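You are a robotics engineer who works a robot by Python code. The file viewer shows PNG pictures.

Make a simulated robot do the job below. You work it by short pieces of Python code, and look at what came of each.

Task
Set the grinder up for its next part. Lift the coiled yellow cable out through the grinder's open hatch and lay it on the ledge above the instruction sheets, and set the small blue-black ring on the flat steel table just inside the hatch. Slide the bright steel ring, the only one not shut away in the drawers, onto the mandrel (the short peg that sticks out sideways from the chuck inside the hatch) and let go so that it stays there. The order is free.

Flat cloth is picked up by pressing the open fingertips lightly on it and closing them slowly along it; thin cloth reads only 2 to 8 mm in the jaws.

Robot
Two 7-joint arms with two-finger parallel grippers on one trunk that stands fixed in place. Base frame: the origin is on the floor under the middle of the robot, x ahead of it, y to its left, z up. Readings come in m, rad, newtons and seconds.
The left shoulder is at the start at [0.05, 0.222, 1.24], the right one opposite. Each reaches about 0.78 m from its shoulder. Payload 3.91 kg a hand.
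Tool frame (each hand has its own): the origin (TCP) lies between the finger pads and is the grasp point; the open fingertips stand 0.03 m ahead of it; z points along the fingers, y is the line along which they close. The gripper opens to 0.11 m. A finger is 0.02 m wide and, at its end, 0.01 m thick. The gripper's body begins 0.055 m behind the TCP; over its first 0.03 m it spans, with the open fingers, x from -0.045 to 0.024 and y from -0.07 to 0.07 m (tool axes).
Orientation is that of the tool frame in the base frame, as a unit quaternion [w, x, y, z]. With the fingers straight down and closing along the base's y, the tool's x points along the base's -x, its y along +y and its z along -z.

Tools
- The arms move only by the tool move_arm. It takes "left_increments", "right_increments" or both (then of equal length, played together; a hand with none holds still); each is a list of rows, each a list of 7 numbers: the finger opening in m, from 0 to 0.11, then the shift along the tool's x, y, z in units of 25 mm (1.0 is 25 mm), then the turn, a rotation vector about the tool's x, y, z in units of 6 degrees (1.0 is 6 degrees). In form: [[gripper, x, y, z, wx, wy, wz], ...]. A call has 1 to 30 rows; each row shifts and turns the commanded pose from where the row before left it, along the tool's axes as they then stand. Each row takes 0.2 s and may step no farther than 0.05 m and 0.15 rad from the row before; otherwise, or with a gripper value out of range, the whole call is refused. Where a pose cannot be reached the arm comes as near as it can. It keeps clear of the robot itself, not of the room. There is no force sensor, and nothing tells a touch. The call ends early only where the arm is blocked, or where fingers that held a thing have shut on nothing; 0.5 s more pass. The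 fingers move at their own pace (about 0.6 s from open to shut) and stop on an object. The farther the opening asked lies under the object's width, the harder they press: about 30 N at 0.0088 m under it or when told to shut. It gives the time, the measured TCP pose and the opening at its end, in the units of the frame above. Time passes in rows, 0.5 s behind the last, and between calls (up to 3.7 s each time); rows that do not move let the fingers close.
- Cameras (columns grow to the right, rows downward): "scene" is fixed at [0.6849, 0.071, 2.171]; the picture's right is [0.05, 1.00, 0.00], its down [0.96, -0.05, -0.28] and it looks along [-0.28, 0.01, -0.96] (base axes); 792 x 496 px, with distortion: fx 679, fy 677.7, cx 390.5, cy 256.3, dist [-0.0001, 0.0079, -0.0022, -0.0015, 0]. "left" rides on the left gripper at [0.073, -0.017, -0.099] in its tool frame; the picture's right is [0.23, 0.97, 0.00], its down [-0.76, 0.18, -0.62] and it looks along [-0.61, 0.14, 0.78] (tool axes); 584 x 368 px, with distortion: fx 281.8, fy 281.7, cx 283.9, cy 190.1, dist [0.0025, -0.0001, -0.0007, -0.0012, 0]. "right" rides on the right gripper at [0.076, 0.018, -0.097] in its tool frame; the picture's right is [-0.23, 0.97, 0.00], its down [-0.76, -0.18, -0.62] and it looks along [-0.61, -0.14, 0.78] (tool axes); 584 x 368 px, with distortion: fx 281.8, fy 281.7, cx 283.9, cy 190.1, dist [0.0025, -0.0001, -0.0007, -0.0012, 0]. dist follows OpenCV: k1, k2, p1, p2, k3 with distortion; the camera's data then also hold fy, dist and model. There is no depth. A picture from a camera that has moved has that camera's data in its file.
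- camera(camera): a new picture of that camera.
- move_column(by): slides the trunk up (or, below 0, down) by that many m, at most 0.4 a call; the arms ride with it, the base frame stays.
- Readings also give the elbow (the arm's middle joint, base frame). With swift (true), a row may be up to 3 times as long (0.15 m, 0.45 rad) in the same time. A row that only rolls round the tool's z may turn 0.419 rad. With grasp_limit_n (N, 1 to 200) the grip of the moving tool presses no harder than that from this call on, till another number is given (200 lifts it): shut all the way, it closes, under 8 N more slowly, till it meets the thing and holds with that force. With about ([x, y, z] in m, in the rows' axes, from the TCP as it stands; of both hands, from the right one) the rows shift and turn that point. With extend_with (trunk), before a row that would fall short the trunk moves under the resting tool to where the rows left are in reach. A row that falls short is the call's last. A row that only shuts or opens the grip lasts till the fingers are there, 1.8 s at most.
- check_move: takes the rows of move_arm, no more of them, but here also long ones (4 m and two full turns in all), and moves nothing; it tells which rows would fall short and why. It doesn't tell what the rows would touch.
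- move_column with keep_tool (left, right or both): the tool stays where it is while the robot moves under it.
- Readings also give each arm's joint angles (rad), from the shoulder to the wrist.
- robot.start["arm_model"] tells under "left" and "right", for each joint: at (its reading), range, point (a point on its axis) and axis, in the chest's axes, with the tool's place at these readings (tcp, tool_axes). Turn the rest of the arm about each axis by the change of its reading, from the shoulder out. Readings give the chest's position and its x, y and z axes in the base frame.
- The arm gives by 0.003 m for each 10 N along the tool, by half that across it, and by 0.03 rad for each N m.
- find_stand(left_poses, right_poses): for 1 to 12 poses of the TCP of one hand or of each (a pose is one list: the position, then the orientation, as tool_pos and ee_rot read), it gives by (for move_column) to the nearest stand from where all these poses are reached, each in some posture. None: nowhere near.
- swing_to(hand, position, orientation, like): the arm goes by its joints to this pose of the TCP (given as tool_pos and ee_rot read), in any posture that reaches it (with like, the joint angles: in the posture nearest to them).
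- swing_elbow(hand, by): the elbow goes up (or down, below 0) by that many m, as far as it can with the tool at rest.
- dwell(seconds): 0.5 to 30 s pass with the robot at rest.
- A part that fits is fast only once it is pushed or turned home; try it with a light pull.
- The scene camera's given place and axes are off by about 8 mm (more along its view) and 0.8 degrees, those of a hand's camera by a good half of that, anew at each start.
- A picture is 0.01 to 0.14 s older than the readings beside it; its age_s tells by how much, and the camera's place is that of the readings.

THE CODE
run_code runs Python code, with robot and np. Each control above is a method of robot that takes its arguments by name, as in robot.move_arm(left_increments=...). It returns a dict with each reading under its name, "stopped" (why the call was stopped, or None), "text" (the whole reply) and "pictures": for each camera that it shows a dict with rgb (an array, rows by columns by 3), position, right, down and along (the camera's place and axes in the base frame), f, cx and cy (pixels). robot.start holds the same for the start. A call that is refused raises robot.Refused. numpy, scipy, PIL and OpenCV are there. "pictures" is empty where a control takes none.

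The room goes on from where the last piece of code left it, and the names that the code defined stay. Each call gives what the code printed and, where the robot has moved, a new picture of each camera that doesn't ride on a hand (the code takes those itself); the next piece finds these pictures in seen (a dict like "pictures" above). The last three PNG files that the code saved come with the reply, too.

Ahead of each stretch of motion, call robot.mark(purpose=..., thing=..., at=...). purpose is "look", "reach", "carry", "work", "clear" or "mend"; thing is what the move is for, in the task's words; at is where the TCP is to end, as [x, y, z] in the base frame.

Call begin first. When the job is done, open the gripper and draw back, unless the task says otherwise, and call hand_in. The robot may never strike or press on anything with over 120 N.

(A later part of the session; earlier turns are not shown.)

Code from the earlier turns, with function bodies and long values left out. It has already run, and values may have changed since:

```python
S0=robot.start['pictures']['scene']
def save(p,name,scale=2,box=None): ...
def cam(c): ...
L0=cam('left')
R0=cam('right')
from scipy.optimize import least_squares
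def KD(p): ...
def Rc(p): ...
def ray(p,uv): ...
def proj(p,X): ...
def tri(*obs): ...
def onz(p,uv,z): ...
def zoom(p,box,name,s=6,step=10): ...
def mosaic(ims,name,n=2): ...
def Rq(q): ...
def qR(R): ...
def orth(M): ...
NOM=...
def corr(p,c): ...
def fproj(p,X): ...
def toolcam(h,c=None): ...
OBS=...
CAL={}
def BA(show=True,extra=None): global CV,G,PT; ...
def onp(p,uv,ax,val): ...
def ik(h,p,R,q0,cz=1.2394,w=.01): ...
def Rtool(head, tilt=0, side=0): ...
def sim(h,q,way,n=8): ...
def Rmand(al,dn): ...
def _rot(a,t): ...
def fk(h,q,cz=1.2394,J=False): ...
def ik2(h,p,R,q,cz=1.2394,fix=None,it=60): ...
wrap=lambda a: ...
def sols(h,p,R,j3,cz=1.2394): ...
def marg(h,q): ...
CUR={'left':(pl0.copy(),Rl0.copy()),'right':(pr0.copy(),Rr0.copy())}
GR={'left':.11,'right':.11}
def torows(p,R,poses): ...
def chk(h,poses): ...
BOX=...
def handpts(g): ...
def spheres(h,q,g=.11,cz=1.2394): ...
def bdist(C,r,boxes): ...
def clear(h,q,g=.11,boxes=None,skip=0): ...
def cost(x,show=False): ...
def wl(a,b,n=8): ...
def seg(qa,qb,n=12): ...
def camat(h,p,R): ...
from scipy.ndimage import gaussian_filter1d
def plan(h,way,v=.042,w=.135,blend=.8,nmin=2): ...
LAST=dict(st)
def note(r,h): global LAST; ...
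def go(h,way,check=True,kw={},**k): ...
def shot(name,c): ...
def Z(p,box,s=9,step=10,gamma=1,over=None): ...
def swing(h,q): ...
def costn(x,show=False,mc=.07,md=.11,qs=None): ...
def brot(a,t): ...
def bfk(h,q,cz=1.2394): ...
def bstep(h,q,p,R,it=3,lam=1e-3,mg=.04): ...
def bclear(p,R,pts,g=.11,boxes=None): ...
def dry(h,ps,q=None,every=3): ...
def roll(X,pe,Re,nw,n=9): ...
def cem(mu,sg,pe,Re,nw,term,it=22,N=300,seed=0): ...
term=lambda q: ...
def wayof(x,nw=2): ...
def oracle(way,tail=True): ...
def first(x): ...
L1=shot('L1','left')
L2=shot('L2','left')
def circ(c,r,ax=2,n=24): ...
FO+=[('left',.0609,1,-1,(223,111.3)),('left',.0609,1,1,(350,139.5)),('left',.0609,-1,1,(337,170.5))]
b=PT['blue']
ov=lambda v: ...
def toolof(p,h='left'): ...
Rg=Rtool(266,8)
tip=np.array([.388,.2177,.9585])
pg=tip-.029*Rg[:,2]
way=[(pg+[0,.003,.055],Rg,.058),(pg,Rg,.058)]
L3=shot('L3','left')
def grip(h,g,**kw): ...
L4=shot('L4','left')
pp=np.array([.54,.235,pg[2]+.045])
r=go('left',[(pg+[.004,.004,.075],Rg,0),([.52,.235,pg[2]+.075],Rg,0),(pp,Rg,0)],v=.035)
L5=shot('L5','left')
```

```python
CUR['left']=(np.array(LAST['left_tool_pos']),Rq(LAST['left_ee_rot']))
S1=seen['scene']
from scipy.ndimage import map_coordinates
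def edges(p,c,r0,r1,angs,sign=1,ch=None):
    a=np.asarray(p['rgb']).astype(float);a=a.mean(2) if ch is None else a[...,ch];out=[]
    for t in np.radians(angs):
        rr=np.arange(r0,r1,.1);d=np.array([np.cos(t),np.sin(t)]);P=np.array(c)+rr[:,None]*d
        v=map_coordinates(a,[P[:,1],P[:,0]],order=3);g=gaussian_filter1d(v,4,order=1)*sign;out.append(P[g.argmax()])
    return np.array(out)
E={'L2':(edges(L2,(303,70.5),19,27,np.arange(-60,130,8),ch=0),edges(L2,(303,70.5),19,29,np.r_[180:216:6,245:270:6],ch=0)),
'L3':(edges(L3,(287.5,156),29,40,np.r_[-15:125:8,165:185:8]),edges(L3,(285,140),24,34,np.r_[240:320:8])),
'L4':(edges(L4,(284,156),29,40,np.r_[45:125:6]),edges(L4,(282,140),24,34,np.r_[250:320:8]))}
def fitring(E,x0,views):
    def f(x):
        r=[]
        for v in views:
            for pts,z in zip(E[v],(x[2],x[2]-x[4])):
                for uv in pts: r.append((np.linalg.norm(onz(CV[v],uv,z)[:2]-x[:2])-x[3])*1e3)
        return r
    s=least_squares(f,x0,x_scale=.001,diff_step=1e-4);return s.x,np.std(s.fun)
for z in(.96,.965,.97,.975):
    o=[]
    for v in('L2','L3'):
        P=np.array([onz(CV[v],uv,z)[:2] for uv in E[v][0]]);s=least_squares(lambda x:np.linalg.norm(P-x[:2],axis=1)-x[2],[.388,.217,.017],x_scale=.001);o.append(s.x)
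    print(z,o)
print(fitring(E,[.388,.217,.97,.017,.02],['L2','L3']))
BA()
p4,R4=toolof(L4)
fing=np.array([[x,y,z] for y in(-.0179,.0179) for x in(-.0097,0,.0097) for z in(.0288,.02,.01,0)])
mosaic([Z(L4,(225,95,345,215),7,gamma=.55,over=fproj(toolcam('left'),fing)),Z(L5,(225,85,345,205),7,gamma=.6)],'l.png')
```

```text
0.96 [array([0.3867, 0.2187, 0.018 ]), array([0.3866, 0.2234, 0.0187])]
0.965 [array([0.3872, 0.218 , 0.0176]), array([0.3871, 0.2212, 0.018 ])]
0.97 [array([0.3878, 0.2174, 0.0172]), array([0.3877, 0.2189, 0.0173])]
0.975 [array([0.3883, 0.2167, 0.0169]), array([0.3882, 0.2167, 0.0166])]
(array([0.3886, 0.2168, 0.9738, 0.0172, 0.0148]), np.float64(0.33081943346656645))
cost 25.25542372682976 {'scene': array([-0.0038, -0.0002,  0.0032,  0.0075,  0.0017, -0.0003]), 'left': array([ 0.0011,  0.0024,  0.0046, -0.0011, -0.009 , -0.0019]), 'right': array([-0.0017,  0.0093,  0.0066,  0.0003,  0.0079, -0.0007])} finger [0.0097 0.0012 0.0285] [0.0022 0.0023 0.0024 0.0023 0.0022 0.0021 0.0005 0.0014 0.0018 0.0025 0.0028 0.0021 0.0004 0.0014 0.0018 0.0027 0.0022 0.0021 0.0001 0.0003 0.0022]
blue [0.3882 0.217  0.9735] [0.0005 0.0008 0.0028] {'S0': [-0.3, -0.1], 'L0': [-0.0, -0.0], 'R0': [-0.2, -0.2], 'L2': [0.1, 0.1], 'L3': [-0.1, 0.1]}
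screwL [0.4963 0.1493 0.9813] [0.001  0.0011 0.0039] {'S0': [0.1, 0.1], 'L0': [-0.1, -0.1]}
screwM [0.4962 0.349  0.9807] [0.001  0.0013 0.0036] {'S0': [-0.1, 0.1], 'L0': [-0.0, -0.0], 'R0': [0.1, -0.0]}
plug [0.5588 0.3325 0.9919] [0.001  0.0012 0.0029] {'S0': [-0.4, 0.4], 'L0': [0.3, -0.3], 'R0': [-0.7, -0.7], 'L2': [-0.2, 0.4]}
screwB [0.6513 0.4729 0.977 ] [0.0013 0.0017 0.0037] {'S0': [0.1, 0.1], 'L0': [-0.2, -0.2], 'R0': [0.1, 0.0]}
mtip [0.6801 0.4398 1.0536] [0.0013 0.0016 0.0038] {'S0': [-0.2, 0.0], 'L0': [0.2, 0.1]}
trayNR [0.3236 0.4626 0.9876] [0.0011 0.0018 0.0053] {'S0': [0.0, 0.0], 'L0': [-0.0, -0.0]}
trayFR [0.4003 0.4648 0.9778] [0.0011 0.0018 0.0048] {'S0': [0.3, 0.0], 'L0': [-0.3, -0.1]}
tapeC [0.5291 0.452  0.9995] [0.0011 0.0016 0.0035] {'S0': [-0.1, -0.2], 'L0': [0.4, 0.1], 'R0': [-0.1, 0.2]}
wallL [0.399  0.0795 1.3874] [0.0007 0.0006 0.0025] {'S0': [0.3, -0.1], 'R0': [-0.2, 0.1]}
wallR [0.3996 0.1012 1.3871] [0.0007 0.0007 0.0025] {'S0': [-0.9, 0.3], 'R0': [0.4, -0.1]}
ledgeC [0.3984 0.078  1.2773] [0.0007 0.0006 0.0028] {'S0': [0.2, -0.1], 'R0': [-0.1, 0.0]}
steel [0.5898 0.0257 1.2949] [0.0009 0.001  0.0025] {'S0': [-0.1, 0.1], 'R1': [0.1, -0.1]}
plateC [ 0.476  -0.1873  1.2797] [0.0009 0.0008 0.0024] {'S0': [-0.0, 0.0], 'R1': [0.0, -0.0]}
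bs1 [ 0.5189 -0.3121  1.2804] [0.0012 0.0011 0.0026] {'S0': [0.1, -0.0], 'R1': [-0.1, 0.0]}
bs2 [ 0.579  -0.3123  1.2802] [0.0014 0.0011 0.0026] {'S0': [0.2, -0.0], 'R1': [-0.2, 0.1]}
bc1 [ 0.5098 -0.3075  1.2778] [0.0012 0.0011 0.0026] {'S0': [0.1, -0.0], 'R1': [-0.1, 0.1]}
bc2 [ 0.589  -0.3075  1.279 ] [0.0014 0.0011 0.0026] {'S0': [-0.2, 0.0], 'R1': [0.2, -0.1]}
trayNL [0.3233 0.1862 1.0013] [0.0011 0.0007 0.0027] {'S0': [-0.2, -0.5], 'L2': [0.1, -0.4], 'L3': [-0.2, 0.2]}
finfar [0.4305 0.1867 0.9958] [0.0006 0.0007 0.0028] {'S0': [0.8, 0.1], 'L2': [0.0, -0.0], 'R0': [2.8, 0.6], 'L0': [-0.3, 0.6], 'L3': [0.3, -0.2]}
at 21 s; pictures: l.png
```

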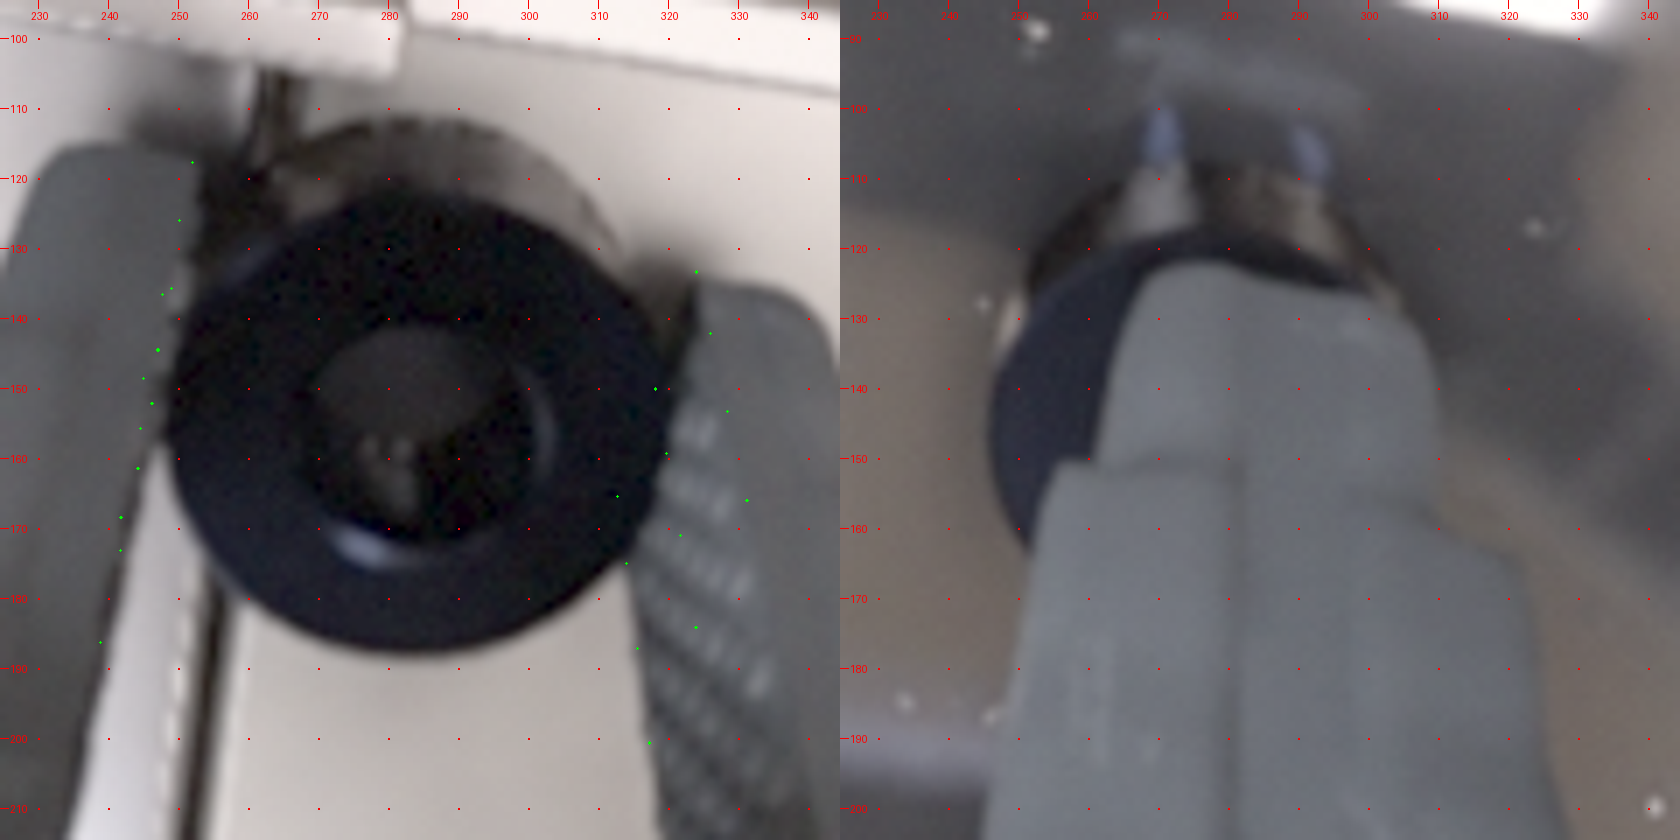

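```python
S=CV['S0']
a=onz(S,(546,360.5),.99);c=onz(S,(648.5,351),.99);print(a,c,np.degrees(np.arctan2(*(c-a)[1::-1])))
print([onz(S,uv,.998) for uv in[(596.5,342.5),(614,341),(601,370),(619,369)]])
Rcab=Rtool(272,-22);tipc=np.array([.5295,.4535,.987]);pc=tipc-.029*Rcab[:,2]
way=[([.538,.27,1.08],Rtool(268,0),.05),(pc+[0,-.035,.075],Rcab,.08)]
dry('left',plan('left',way+[(pc,Rcab,.08)]),every=2)
print(fproj(camat('left',way[-1][0],Rcab),np.array([PT['mtip'],PT['tapeC'],PT['screwM']])))
robot.mark(purpose='reach',thing='coiled yellow cable',at=list(map(float,pc)))
r=go('left',way,kw=dict(grasp_limit_n=200))
L6=shot('L6','left');save(L6,'l.png');print(toolof(L6)[0],r['time_s'])
```

```text
[0.531  0.3472 0.99  ] [0.5239 0.5277 0.99  ] 92.27600945494812
[array([0.5055, 0.4366, 0.998 ]), array([0.5045, 0.4674, 0.998 ]), array([0.5532, 0.4378, 0.998 ]), array([0.5532, 0.469 , 0.998 ])]
1 [0.539 0.264 1.065] [ 1.74  0.72 -1.81  1.29  1.76 -1.48  2.08] e 0.000 dq 0.06 elb [0.28 0.4  1.28] (0.058, 'table', 0)
3 [0.534 0.333 1.084] [ 1.82  0.77 -1.89  1.29  1.63 -1.57  2.06] e 0.000 dq 0.07 elb [0.27 0.42 1.29] (0.077, 'table', 0)
5 [0.531 0.402 1.076] [ 1.84  0.82 -1.97  1.26  1.49 -1.58  2.01] e 0.000 dq 0.07 elb [0.26 0.43 1.29] (0.07, 'doorF', 23)
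7 [0.53  0.436 1.027] [ 1.75  0.84 -2.01  1.21  1.43 -1.47  1.98] e 0.000 dq 0.06 elb [0.26 0.43 1.27] (0.022, 'table', 7)
8 [0.53  0.443 1.014] [ 1.72  0.85 -2.02  1.19  1.43 -1.44  1.97] e 0.000 dq 0.03 elb [0.26 0.43 1.26] (0.008, 'table', 7)
[[-19.5458  86.9705]
 [281.503  103.2888]
 [407.0403 -72.7939]]
7 rows stopped None pos [0.5281 0.4085 1.0886] err [-1.8  0.9 -0.3] rot err [ 0.02 -0.11  0.29] grip 0.0797 q [1.854, 0.827, -1.963, 1.271, 1.459, -1.618, 2.014] elb [0.26, 0.4268, 1.2921] chest 1.2403
[0.5285 0.4083 1.0885] 22.8
at 23 s; pictures: scene, l.png
```

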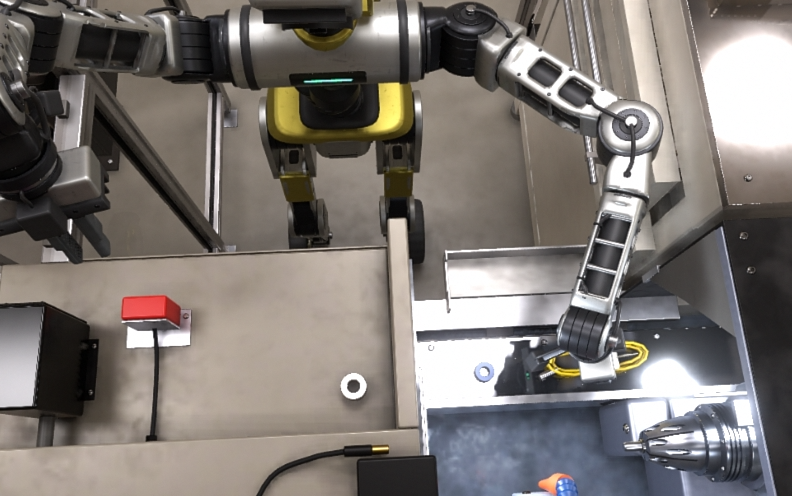

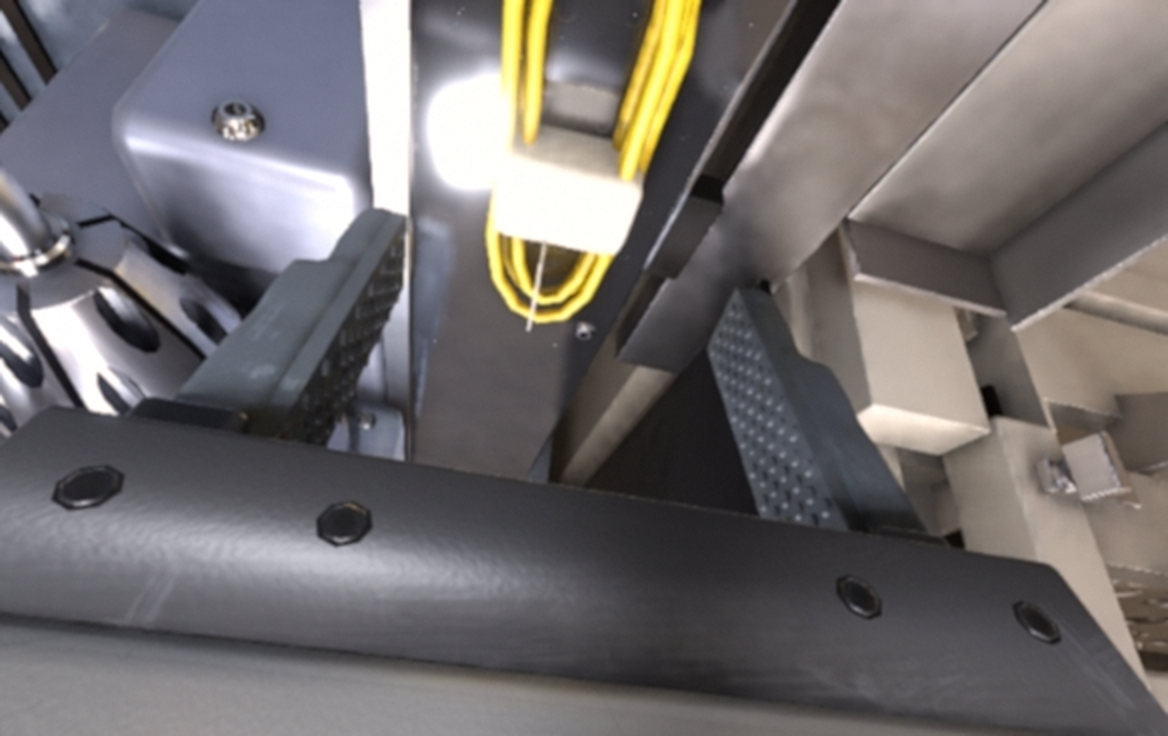

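```python
S2=seen['scene']
mosaic([Z(L6,(225,25,345,185),7,gamma=1.6),Z(L6,(0,30,140,190),6)],'l.png')
mosaic([Z(L6,(405,95,525,235),6),Z(S0,(575,230,665,345),8)],'l2.png')
mosaic([Z(S2,(465,352,505,392),18),Z(L5,(440,50,530,110),8),Z(L3,(165,50,255,110),8),Z(L3,(400,85,500,145),7)],'l3.png')
```

```text
at 23 s; pictures: l.png, l2.png, l3.png
```

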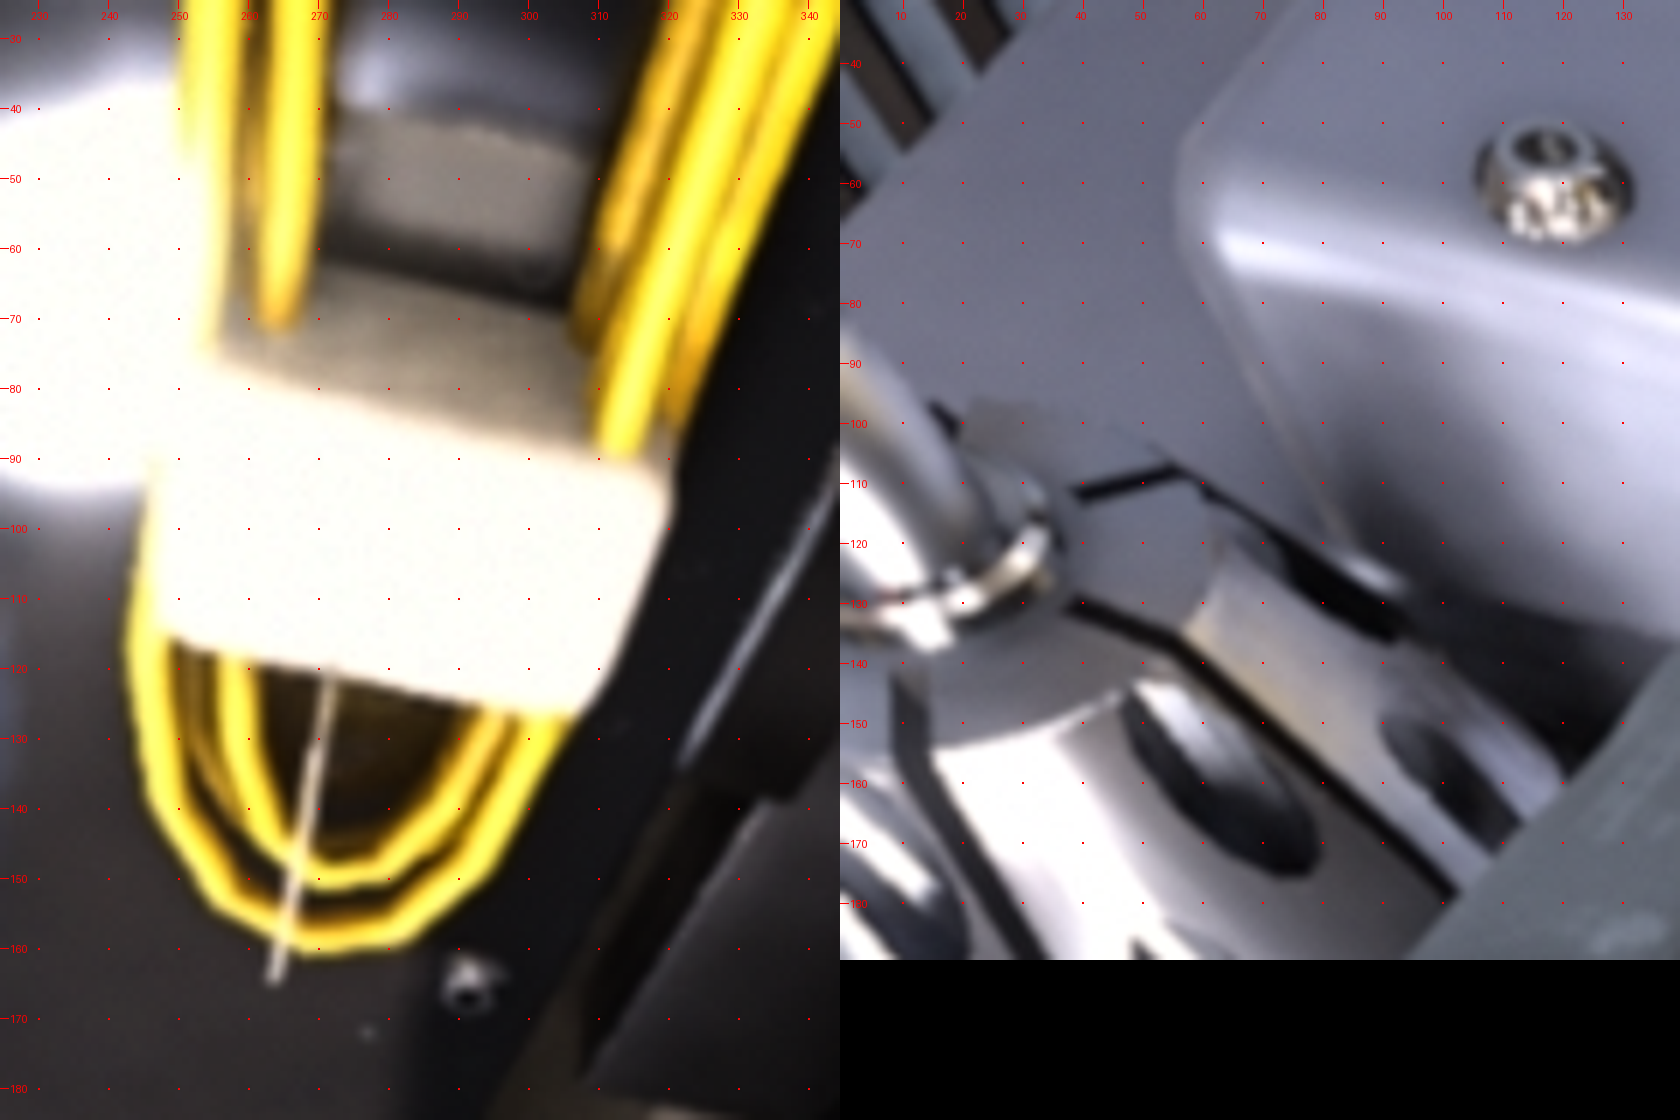

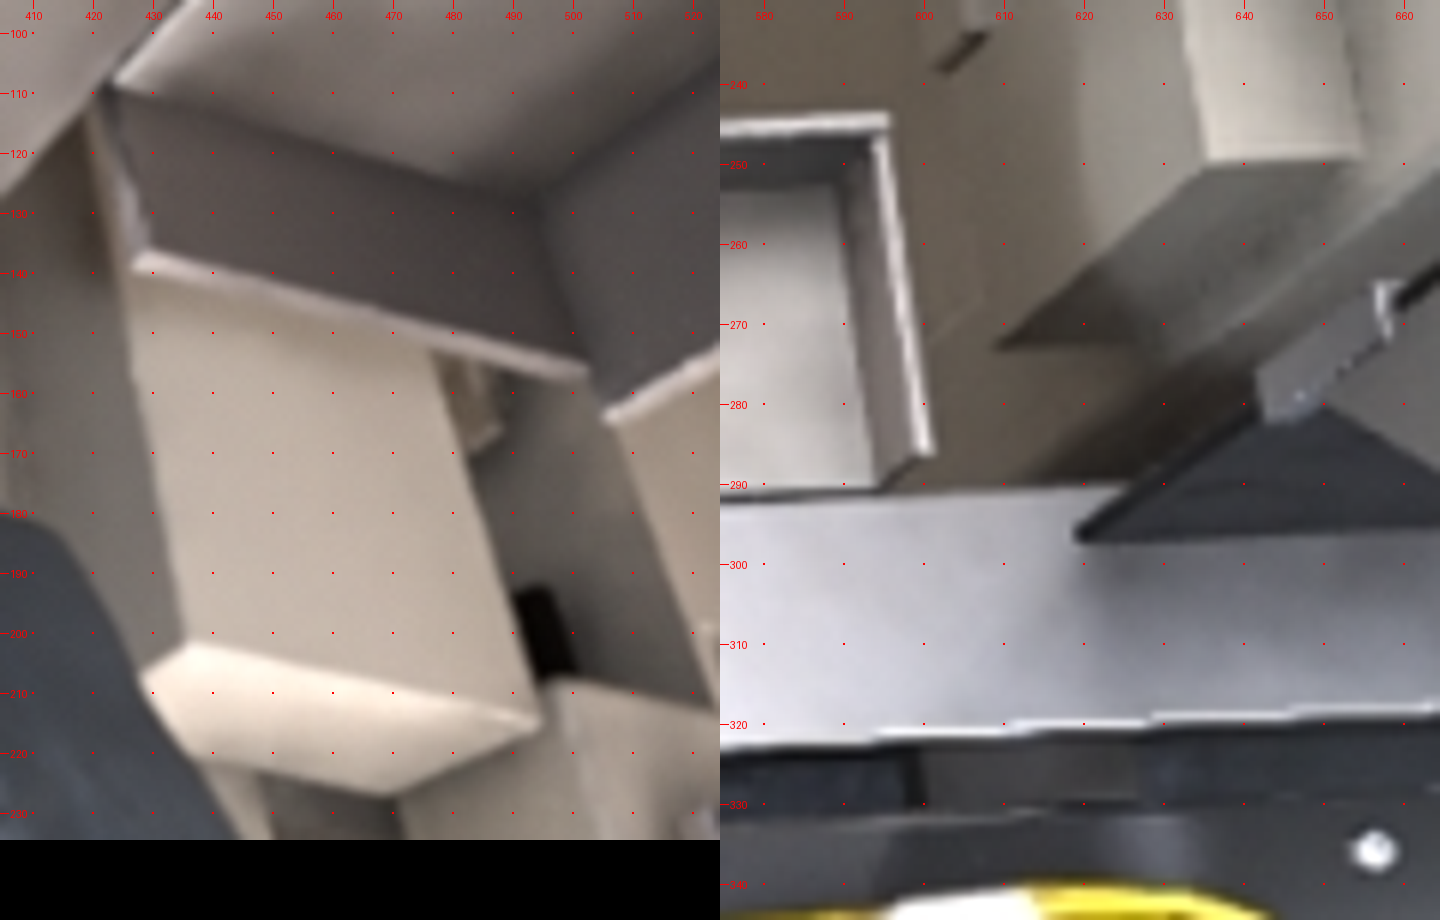

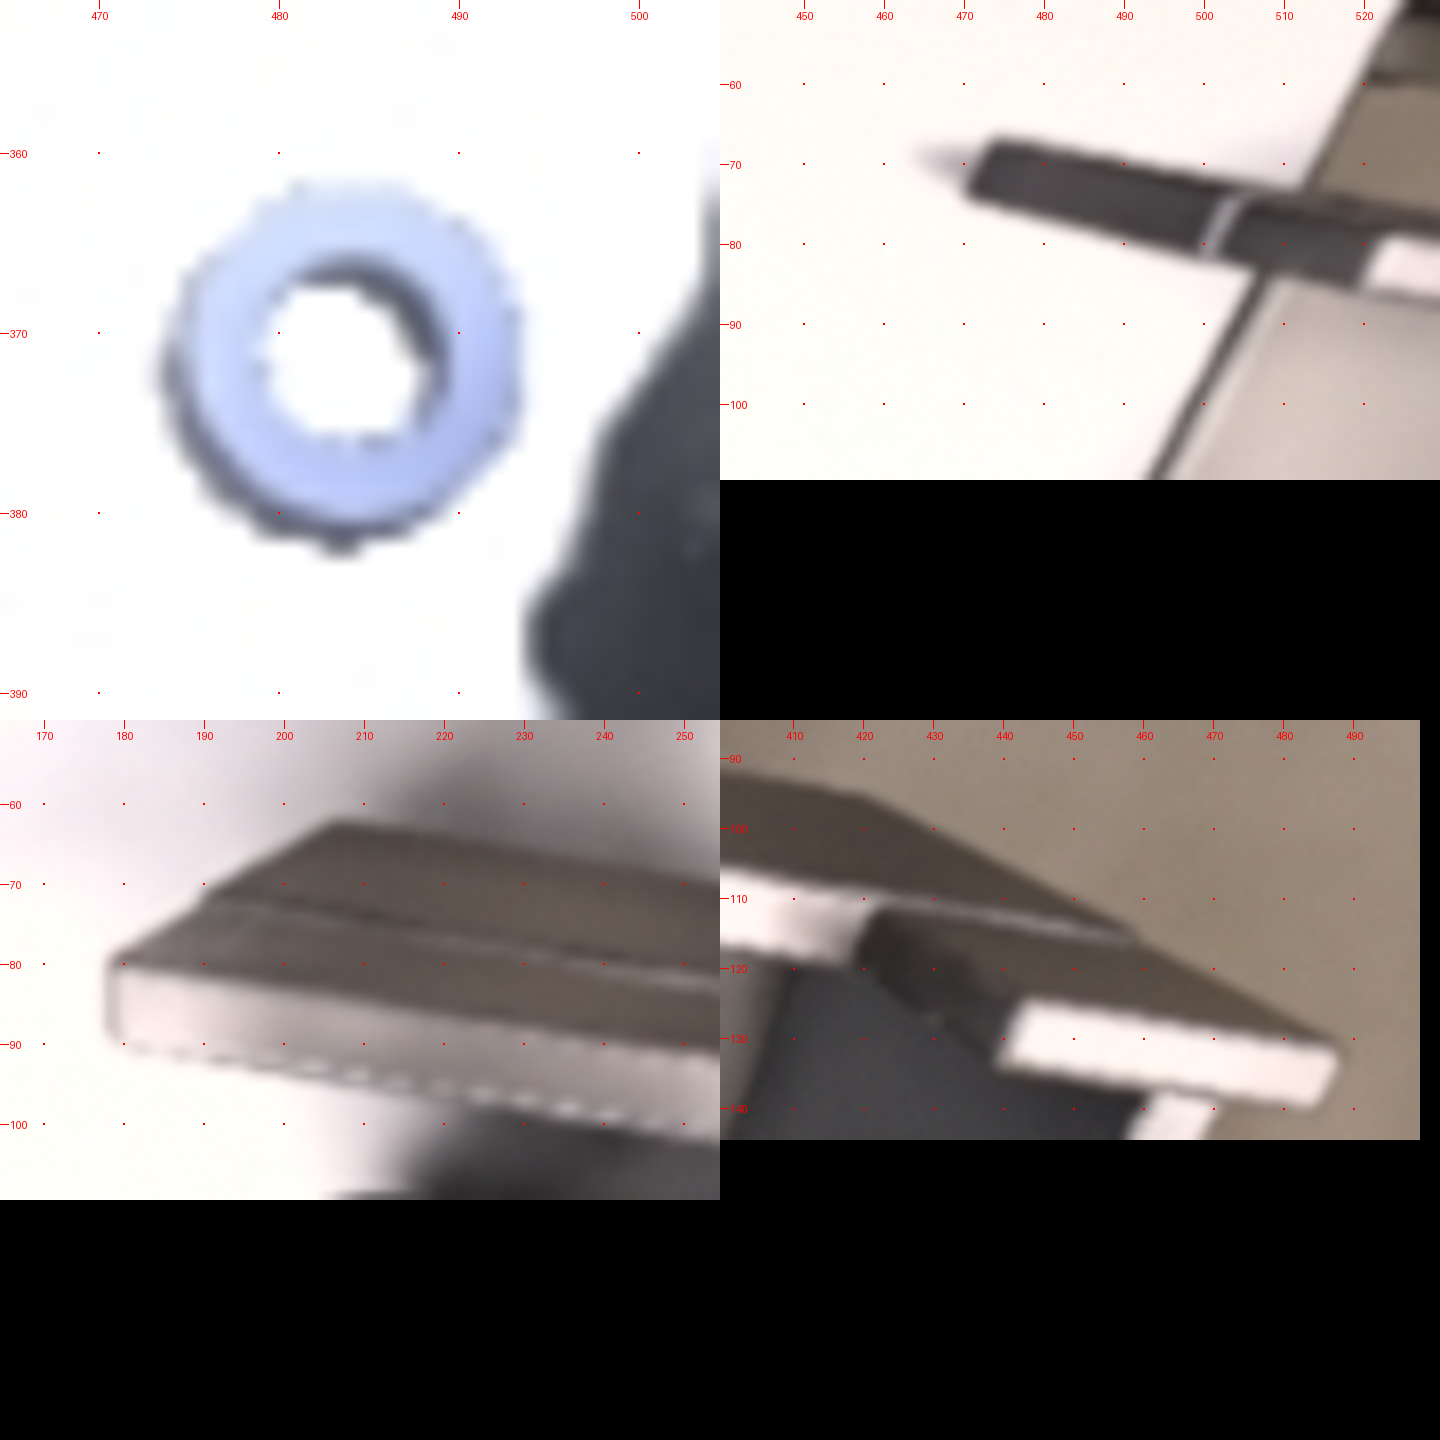

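```python
OBS['screwR']={'S0':(656.3,335.8),'L6':(291.4,165.5)}
OBS['trayFR']={'S0':(600.1,286.4),'L0':(345,61),'L6':(427.8,138)}
OBS['trayNR']={'S0':(595.5,244.4),'L0':(361,15.5),'L6':(505.5,164)}
OBS['trayFloor']={'S0':(593.5,290.4),'L6':(423.3,108.5)}
OBS['screwB']['L6']=(118,57.5)
OBS['tag']={'S0':(637.3,353),'L6':(263.4,165.2),'R0':(565,69)}
OBS['blockC']={'S0':(635.2,249.6),'L6':(436,201.5)}
OBS['finbot']={'L3':(206.5,62),'L5':(463.5,68.5),'R0':(376.5,43.7),'S0':(446.7,312.8)}
OBS['finfar']={'S0':(449.3,307.5),'L2':(247.3,16.3),'L3':(178,84.5),'L5':(502,77.5)}
OBS['finstep']={'L3':(282,100.5),'L2':(301,23.3)}
BA()
c=CV['L6'];print([onz(c,uv,PT['tapeC'][2]) for uv in[(249,115),(307,127),(255,77),(320,93)]])
print('tape face',onp(c,(290,66),1,.437),onp(c,(291,59),1,.437),onp(c,(287,85),1,.437),onp(c,(294,43),1,.437))
print('mirror plug',onp(CV['L2'],(105,177),0,PT['plug'][0]))
print(fitring(E,[.388,.217,.97,.017,.02],['L2','L3']))
for z in(.985,.99,.995):
    cc=onz(CV['S0'],(484.2,370.8),z);print(z,cc,[np.linalg.norm(onz(CV['L5'],uv,z)-cc) for uv in[(245.5,147),(251.5,163),(250,131),(278,117)]])
```

```text
cost 45.56237164175134 {'scene': array([-0.0031,  0.0002,  0.0037,  0.0075,  0.0009, -0.0019]), 'left': array([ 0.0008,  0.0022,  0.0053,  0.0001, -0.0073, -0.0014]), 'right': array([-0.0017,  0.0092,  0.0071,  0.0022,  0.0075, -0.001 ])} finger [0.0097 0.0011 0.029 ] [0.0019 0.0021 0.0019 0.002  0.0019 0.0019 0.0004 0.001  0.0014 0.0024 0.0024 0.002  0.0004 0.0011 0.0013 0.0026 0.002  0.0019 0.0001 0.0003 0.0017]
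blue [0.3881 0.2174 0.9708] [0.0005 0.0007 0.0024] {'S0': [-0.1, 0.2], 'L0': [0.1, 0.0], 'R0': [-0.2, 0.2], 'L2': [0.1, 0.1], 'L3': [0.1, 0.1]}
screwL [0.4962 0.1495 0.9792] [0.001  0.001  0.0035] {'S0': [0.1, 0.1], 'L0': [-0.1, -0.1]}
screwM [0.4958 0.3494 0.9788] [0.0009 0.0011 0.003 ] {'S0': [-0.1, 0.1], 'L0': [-0.0, -0.2], 'R0': [0.2, 0.1]}
plug [0.5585 0.3326 0.9911] [0.0009 0.001  0.0024] {'S0': [-0.4, 0.4], 'L0': [0.1, -0.2], 'R0': [-0.4, -0.3], 'L2': [-0.1, 0.4]}
screwB [0.6516 0.4735 0.9736] [0.001  0.0014 0.0023] {'S0': [-0.2, 0.6], 'L0': [-0.3, -0.4], 'R0': [-0.2, 0.0], 'L6': [0.1, 0.3]}
mtip [0.6797 0.4403 1.0524] [0.0011 0.0014 0.0033] {'S0': [-0.2, 0.0], 'L0': [0.3, 0.2]}
trayNR [0.3239 0.4617 0.9916] [0.001  0.0009 0.002 ] {'S0': [0.3, -0.6], 'L0': [-0.3, 0.2], 'L6': [-0.0, -0.1]}
trayFR [0.3995 0.4622 0.9842] [0.001  0.0011 0.0021] {'S0': [0.4, -1.5], 'L0': [-0.6, 0.3], 'L6': [-0.1, -0.2]}
tapeC [0.5286 0.4524 0.9979] [0.0009 0.0013 0.0028] {'S0': [-0.1, -0.1], 'L0': [0.4, -0.1], 'R0': [-0.1, 0.3]}
wallL [0.3991 0.0794 1.3864] [0.0007 0.0006 0.002 ] {'S0': [0.3, -0.1], 'R0': [-0.1, 0.0]}
wallR [0.3997 0.1012 1.3861] [0.0007 0.0007 0.002 ] {'S0': [-1.0, 0.3], 'R0': [0.4, -0.1]}
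ledgeC [0.3983 0.0779 1.2758] [0.0007 0.0006 0.0024] {'S0': [0.2, -0.0], 'R0': [-0.1, 0.0]}
steel [0.5901 0.0259 1.2935] [0.0009 0.0009 0.0021] {'S0': [-0.1, 0.1], 'R1': [0.1, -0.1]}
plateC [ 0.4764 -0.1874  1.2782] [0.0009 0.0008 0.0022] {'S0': [0.1, -0.1], 'R1': [-0.1, 0.0]}
bs1 [ 0.5195 -0.3125  1.2786] [0.0012 0.0011 0.0024] {'S0': [0.1, -0.0], 'R1': [-0.1, 0.0]}
bs2 [ 0.5798 -0.3126  1.2785] [0.0013 0.0011 0.0023] {'S0': [0.2, -0.0], 'R1': [-0.2, 0.1]}
bc1 [ 0.5104 -0.3079  1.276 ] [0.0012 0.001  0.0024] {'S0': [0.2, -0.0], 'R1': [-0.1, 0.1]}
bc2 [ 0.5898 -0.3078  1.2773] [0.0013 0.0011 0.0023] {'S0': [-0.2, 0.0], 'R1': [0.2, -0.1]}
trayNL [0.3228 0.1863 0.9993] [0.0011 0.0007 0.0023] {'S0': [-0.2, -0.6], 'L2': [0.3, -0.5], 'L3': [-0.3, 0.3]}
finfar [0.4319 0.1872 0.9902] [0.0005 0.0006 0.0019] {'S0': [0.6, 1.7], 'L2': [-1.1, 0.2], 'L3': [0.5, -1.3], 'L5': [0.4, 3.1]}
screwR [0.4957 0.5492 0.9807] [0.0009 0.0019 0.0024] {'S0': [-0.0, -0.2], 'L6': [-0.1, -0.0]}
trayFloor [0.4023 0.4575 0.9553] [0.0016 0.0017 0.0029] {'S0': [0.0, 0.0], 'L6': [0.0, -0.0]}
tag [0.5303 0.4932 1.0262] [0.0007 0.0015 0.002 ] {'S0': [-0.5, -0.2], 'L6': [-0.2, -0.2], 'R0': [0.8, 0.1]}
blockC [0.341  0.5288 0.9998] [0.0014 0.0016 0.0023] {'S0': [0.1, 0.1], 'L6': [0.1, -0.0]}
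finbot [0.4305 0.1851 0.9515] [0.0005 0.0006 0.002 ] {'L3': [-0.1, 0.8], 'L5': [0.1, -1.8], 'R0': [0.1, -0.5], 'S0': [0.1, 0.3]}
finstep [0.3961 0.1866 0.994 ] [0.0005 0.0007 0.0027] {'L3': [-0.2, -0.1], 'L2': [0.4, 0.1]}
[array([0.549 , 0.4729, 0.9979]), array([0.5033, 0.4703, 0.9979]), array([0.5499, 0.4373, 0.9979]), array([0.5053, 0.4358, 0.9979])]
tape face [0.5279 0.437  0.9776] [0.5278 0.437  0.9698] [0.5283 0.437  0.9975] [0.5271 0.437  0.9505]
mirror plug [0.5585 0.332  0.9667]
(array([0.3885, 0.2173, 0.9711, 0.0174, 0.0153]), np.float64(0.3180941547390782))
0.985 [0.5427 0.2392 0.985 ] [np.float64(0.01778012876680971), np.float64(0.019645270445206732), np.float64(0.015930550373940762), np.float64(0.014907911464229567)]
0.99 [0.5433 0.2385 0.99  ] [np.float64(0.01658170435986489), np.float64(0.017917255434431116), np.float64(0.015500263412881583), np.float64(0.015585471402123158)]
0.995 [0.5438 0.2377 0.995 ] [np.float64(0.015455019591444555), np.float64(0.01620588797524804), np.float64(0.015169555170403339), np.float64(0.016271046842011413)]
at 23 s; pictures: none, as the robot has not moved
```

```python
del OBS['finfar']['L5'],OBS['finbot']['L5']
tipc=np.array([.5287,.4535,.9815]);pc=tipc-.029*Rcab[:,2]
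robot.mark(purpose='reach',thing='coiled yellow cable',at=list(map(float,pc)))
r=go('left',[(pc,Rcab,.075)],v=.03)
L7=shot('L7','left');print(toolof(L7)[0])
r=grip('left',0.0)
L8=shot('L8','left');print(toolof(L8)[0])
mosaic([Z(L7,(0,0,584,300),2,50),Z(L8,(0,0,584,300),2,50)],'l.png',1)
```

```text
5 rows stopped None pos [0.5292 0.4422 1.0092] err [ 0.1 -0.4  0.8] rot err [ 0.02 -0.08  0.13] grip 0.0751 q [1.705, 0.846, -2.012, 1.187, 1.422, -1.431, 1.976] elb [0.2601, 0.4347, 1.2582] chest 1.2398
[0.5295 0.4426 1.0097]
stopped None pos [0.529  0.4427 1.0092] err [-0.1  0.1  0.8] rot err [ 0.02 -0.08  0.13] grip 0.0515 q [1.705, 0.846, -2.011, 1.187, 1.421, -1.433, 1.974] elb [0.2601, 0.4347, 1.2582] chest 1.2397
[0.5282 0.4437 1.0099]
at 25 s; pictures: scene, l.png
```

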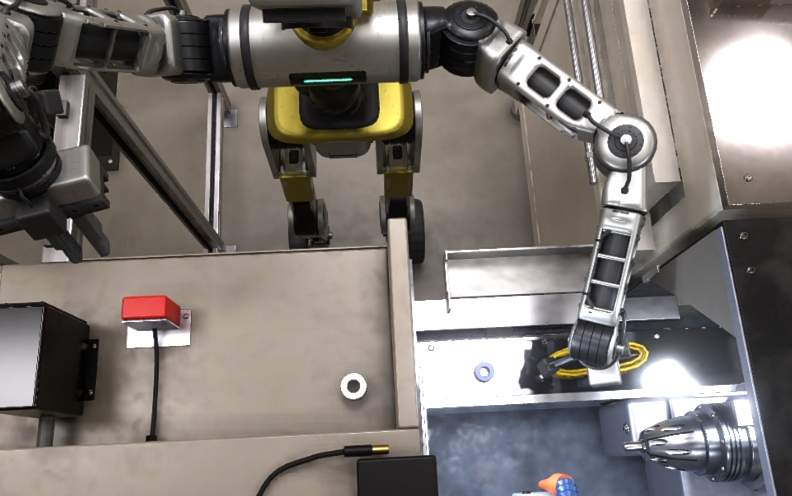

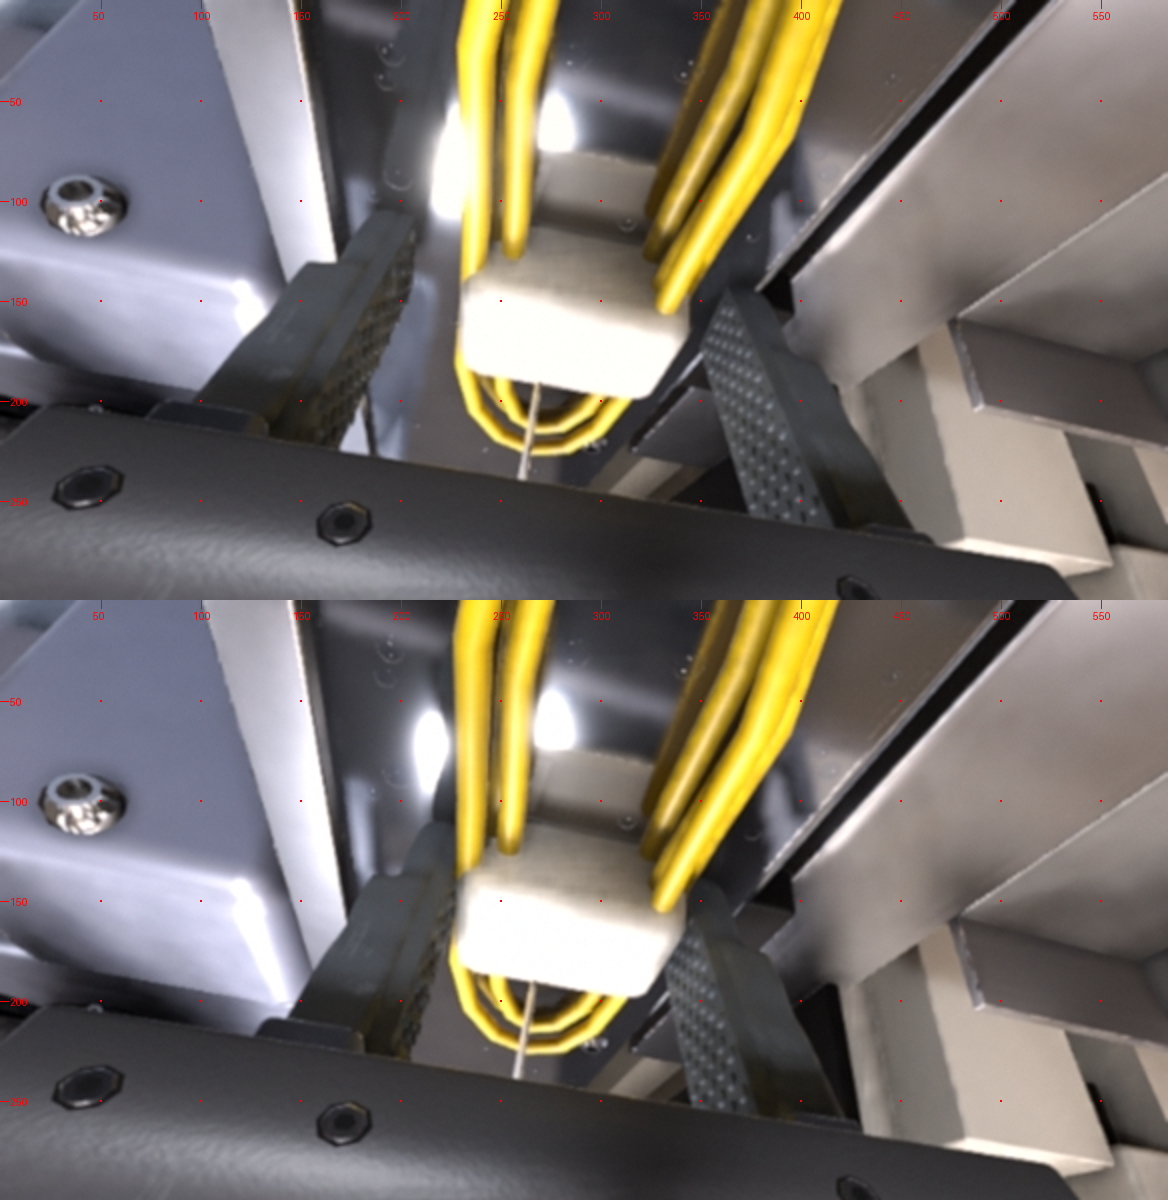

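```python
zc=LAST['left_tool_pos'][2]
p1=np.array([.535,.385,1.10]);R1_=Rtool(256,-22)
print(fproj(camat('left',p1,R1_),np.array([PT['mtip'],PT['mtip']+[0,.03,0],PT['screwB'],PT['screwR']])))
robot.mark(purpose='carry',thing='coiled yellow cable',at=[.53,-.07,1.308])
r=go('left',[(pc+[0,-.012,.035],Rcab,0),(p1,R1_,0)],v=.035)
L9=shot('L9','left');print(toolof(L9)[0]);save(L9,'l.png')
```

```text
[[ 90.4994 151.4894]
 [114.0111 174.6116]
 [176.6248 108.6516]
 [333.4114 169.1375]]
5 rows stopped None pos [0.5363 0.3845 1.0971] err [ 1.3 -0.5 -2.9] rot err [ 0.07 -0.2   0.06] grip 0.0515 q [1.881, 0.84, -1.957, 1.374, 1.429, -1.56, 1.831] elb [0.2548, 0.4285, 1.2997] chest 1.2406
[0.5345 0.3838 1.0982]
at 27 s; pictures: scene, l.png
```

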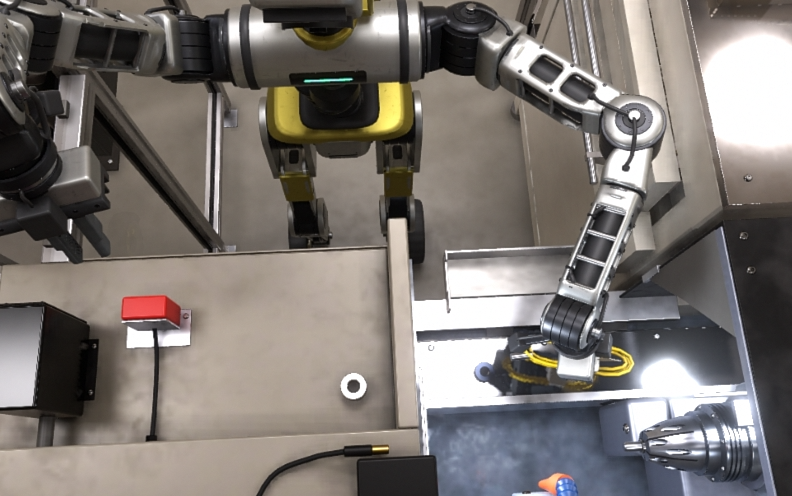

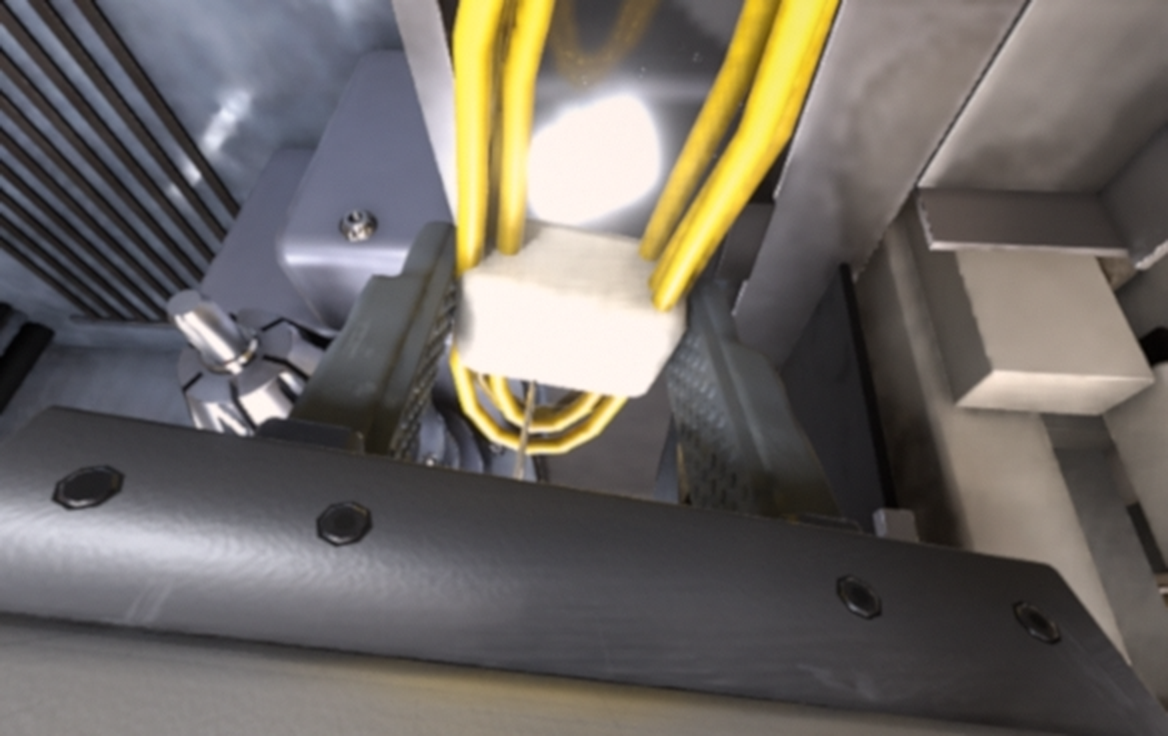

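```python
Rl=Rtool(175,-22);tipl=np.array([.547,-.075,1.274+.0075]);pl=tipl-.029*Rl[:,2]
way=[([.52,.29,1.40],Rtool(215,-24),0),([.52,.20,1.465],Rtool(200,-26),0),([.52,.02,1.465],Rtool(178,-26),0),([.53,-.05,1.40],Rl,0),(pl+[0,.002,.03],Rl,0)]
ps=plan('left',way+[(pl,Rl,0)],v=.04);dry('left',ps,every=2)
cab=np.array([[.5585,.3326,.985],[.53,.345,.977],[.524,.528,.977],[.505,.44,.975],[.553,.44,.975],[.508,.37,.977],[.555,.37,.977],[.505,.5,.977],[.545,.5,.977]]);cabT=(cab-pc)@Rcab
print([round(bdist(p+cabT@R.T,np.zeros(len(cab)),BOX).min(),3) for p,R,g in ps]);print(pl+cabT@Rl.T)
print(oracle(ps,False))
```

```text
1 [0.533 0.371 1.145] [ 1.97  0.84 -1.92  1.41  1.46 -1.63  1.73] e 0.000 dq 0.06 elb [0.25 0.43 1.32] (0.076, 'panel', 21)
3 [0.529 0.347 1.219] [ 2.1   0.8  -1.87  1.41  1.51 -1.72  1.56] e 0.000 dq 0.09 elb [0.24 0.42 1.34] (0.094, 'panel', 21)
5 [0.525 0.324 1.293] [ 2.2   0.73 -1.8   1.33  1.56 -1.81  1.36] e 0.000 dq 0.10 elb [0.24 0.41 1.37] (0.105, 'wall', 17)
7 [0.522 0.299 1.368] [ 2.3   0.62 -1.74  1.16  1.61 -1.88  1.12] e 0.000 dq 0.12 elb [0.24 0.38 1.41] (0.1, 'wall', 17)
9 [0.52  0.253 1.426] [ 2.36  0.46 -1.69  0.96  1.65 -1.92  0.93] e 0.000 dq 0.10 elb [0.25 0.34 1.43] (0.107, 'wall', 17)
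11 [0.52  0.186 1.461] [ 2.38  0.26 -1.64  0.77  1.68 -1.92  0.78] e 0.000 dq 0.09 elb [0.25 0.28 1.45] (0.089, 'wall', 0)
13 [0.52  0.109 1.465] [ 2.37  0.09 -1.59  0.64  1.72 -1.9   0.7 ] e 0.000 dq 0.09 elb [0.26 0.23 1.45] (0.049, 'wall', 0)
15 [0.521 0.033 1.46 ] [ 2.36 -0.16 -1.56  0.35  1.73 -1.87  0.54] e 0.000 dq 0.17 elb [0.25 0.16 1.45] (0.058, 'wall', 7)
17 [ 0.527 -0.028  1.419] [ 2.29 -0.36 -1.56  0.14  1.74 -1.83  0.46] e 0.006 dq 0.05 elb [0.25 0.1  1.42] (0.079, 'wall', 23)
19 [ 0.534 -0.065  1.354] [ 2.18 -0.27 -1.56  0.48  1.74 -1.72  0.69] e 0.000 dq 0.26 elb [0.28 0.12 1.4 ] (0.039, 'wall', 23)
21 [ 0.536 -0.074  1.308] [ 2.11 -0.19 -1.58  0.71  1.72 -1.63  0.83] e 0.000 dq 0.07 elb [0.3  0.15 1.39] (0.005, 'right', 7)
[np.float64(0.077), np.float64(0.078), np.float64(0.086), np.float64(0.096), np.float64(0.109), np.float64(0.12), np.float64(0.114), np.float64(0.108), np.float64(0.096), np.float64(0.076), np.float64(0.06), np.float64(0.049), np.float64(0.041), np.float64(0.039), np.float64(0.041), np.float64(0.042), np.float64(0.049), np.float64(0.037), np.float64(0.034), np.float64(0.031), np.float64(0.015), np.float64(0.0)]
[[ 0.4234 -0.0898  1.285 ]
 [ 0.4392 -0.0631  1.277 ]
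 [ 0.6215 -0.0794  1.277 ]
 [ 0.5365 -0.0498  1.275 ]
 [ 0.5306 -0.0975  1.275 ]
 [ 0.4666 -0.0443  1.277 ]
 [ 0.4609 -0.0909  1.277 ]
 [ 0.596  -0.0571  1.277 ]
 [ 0.5912 -0.0968  1.277 ]]
left hand would fall short: row 17 (row 17: the arm is stretched; short by 0.011 m and 0.017 rad; another posture of the arm reaches the last pose; with extend_with the robot looks for a place from which the rows are in reach)
at 27 s; pictures: scene
```

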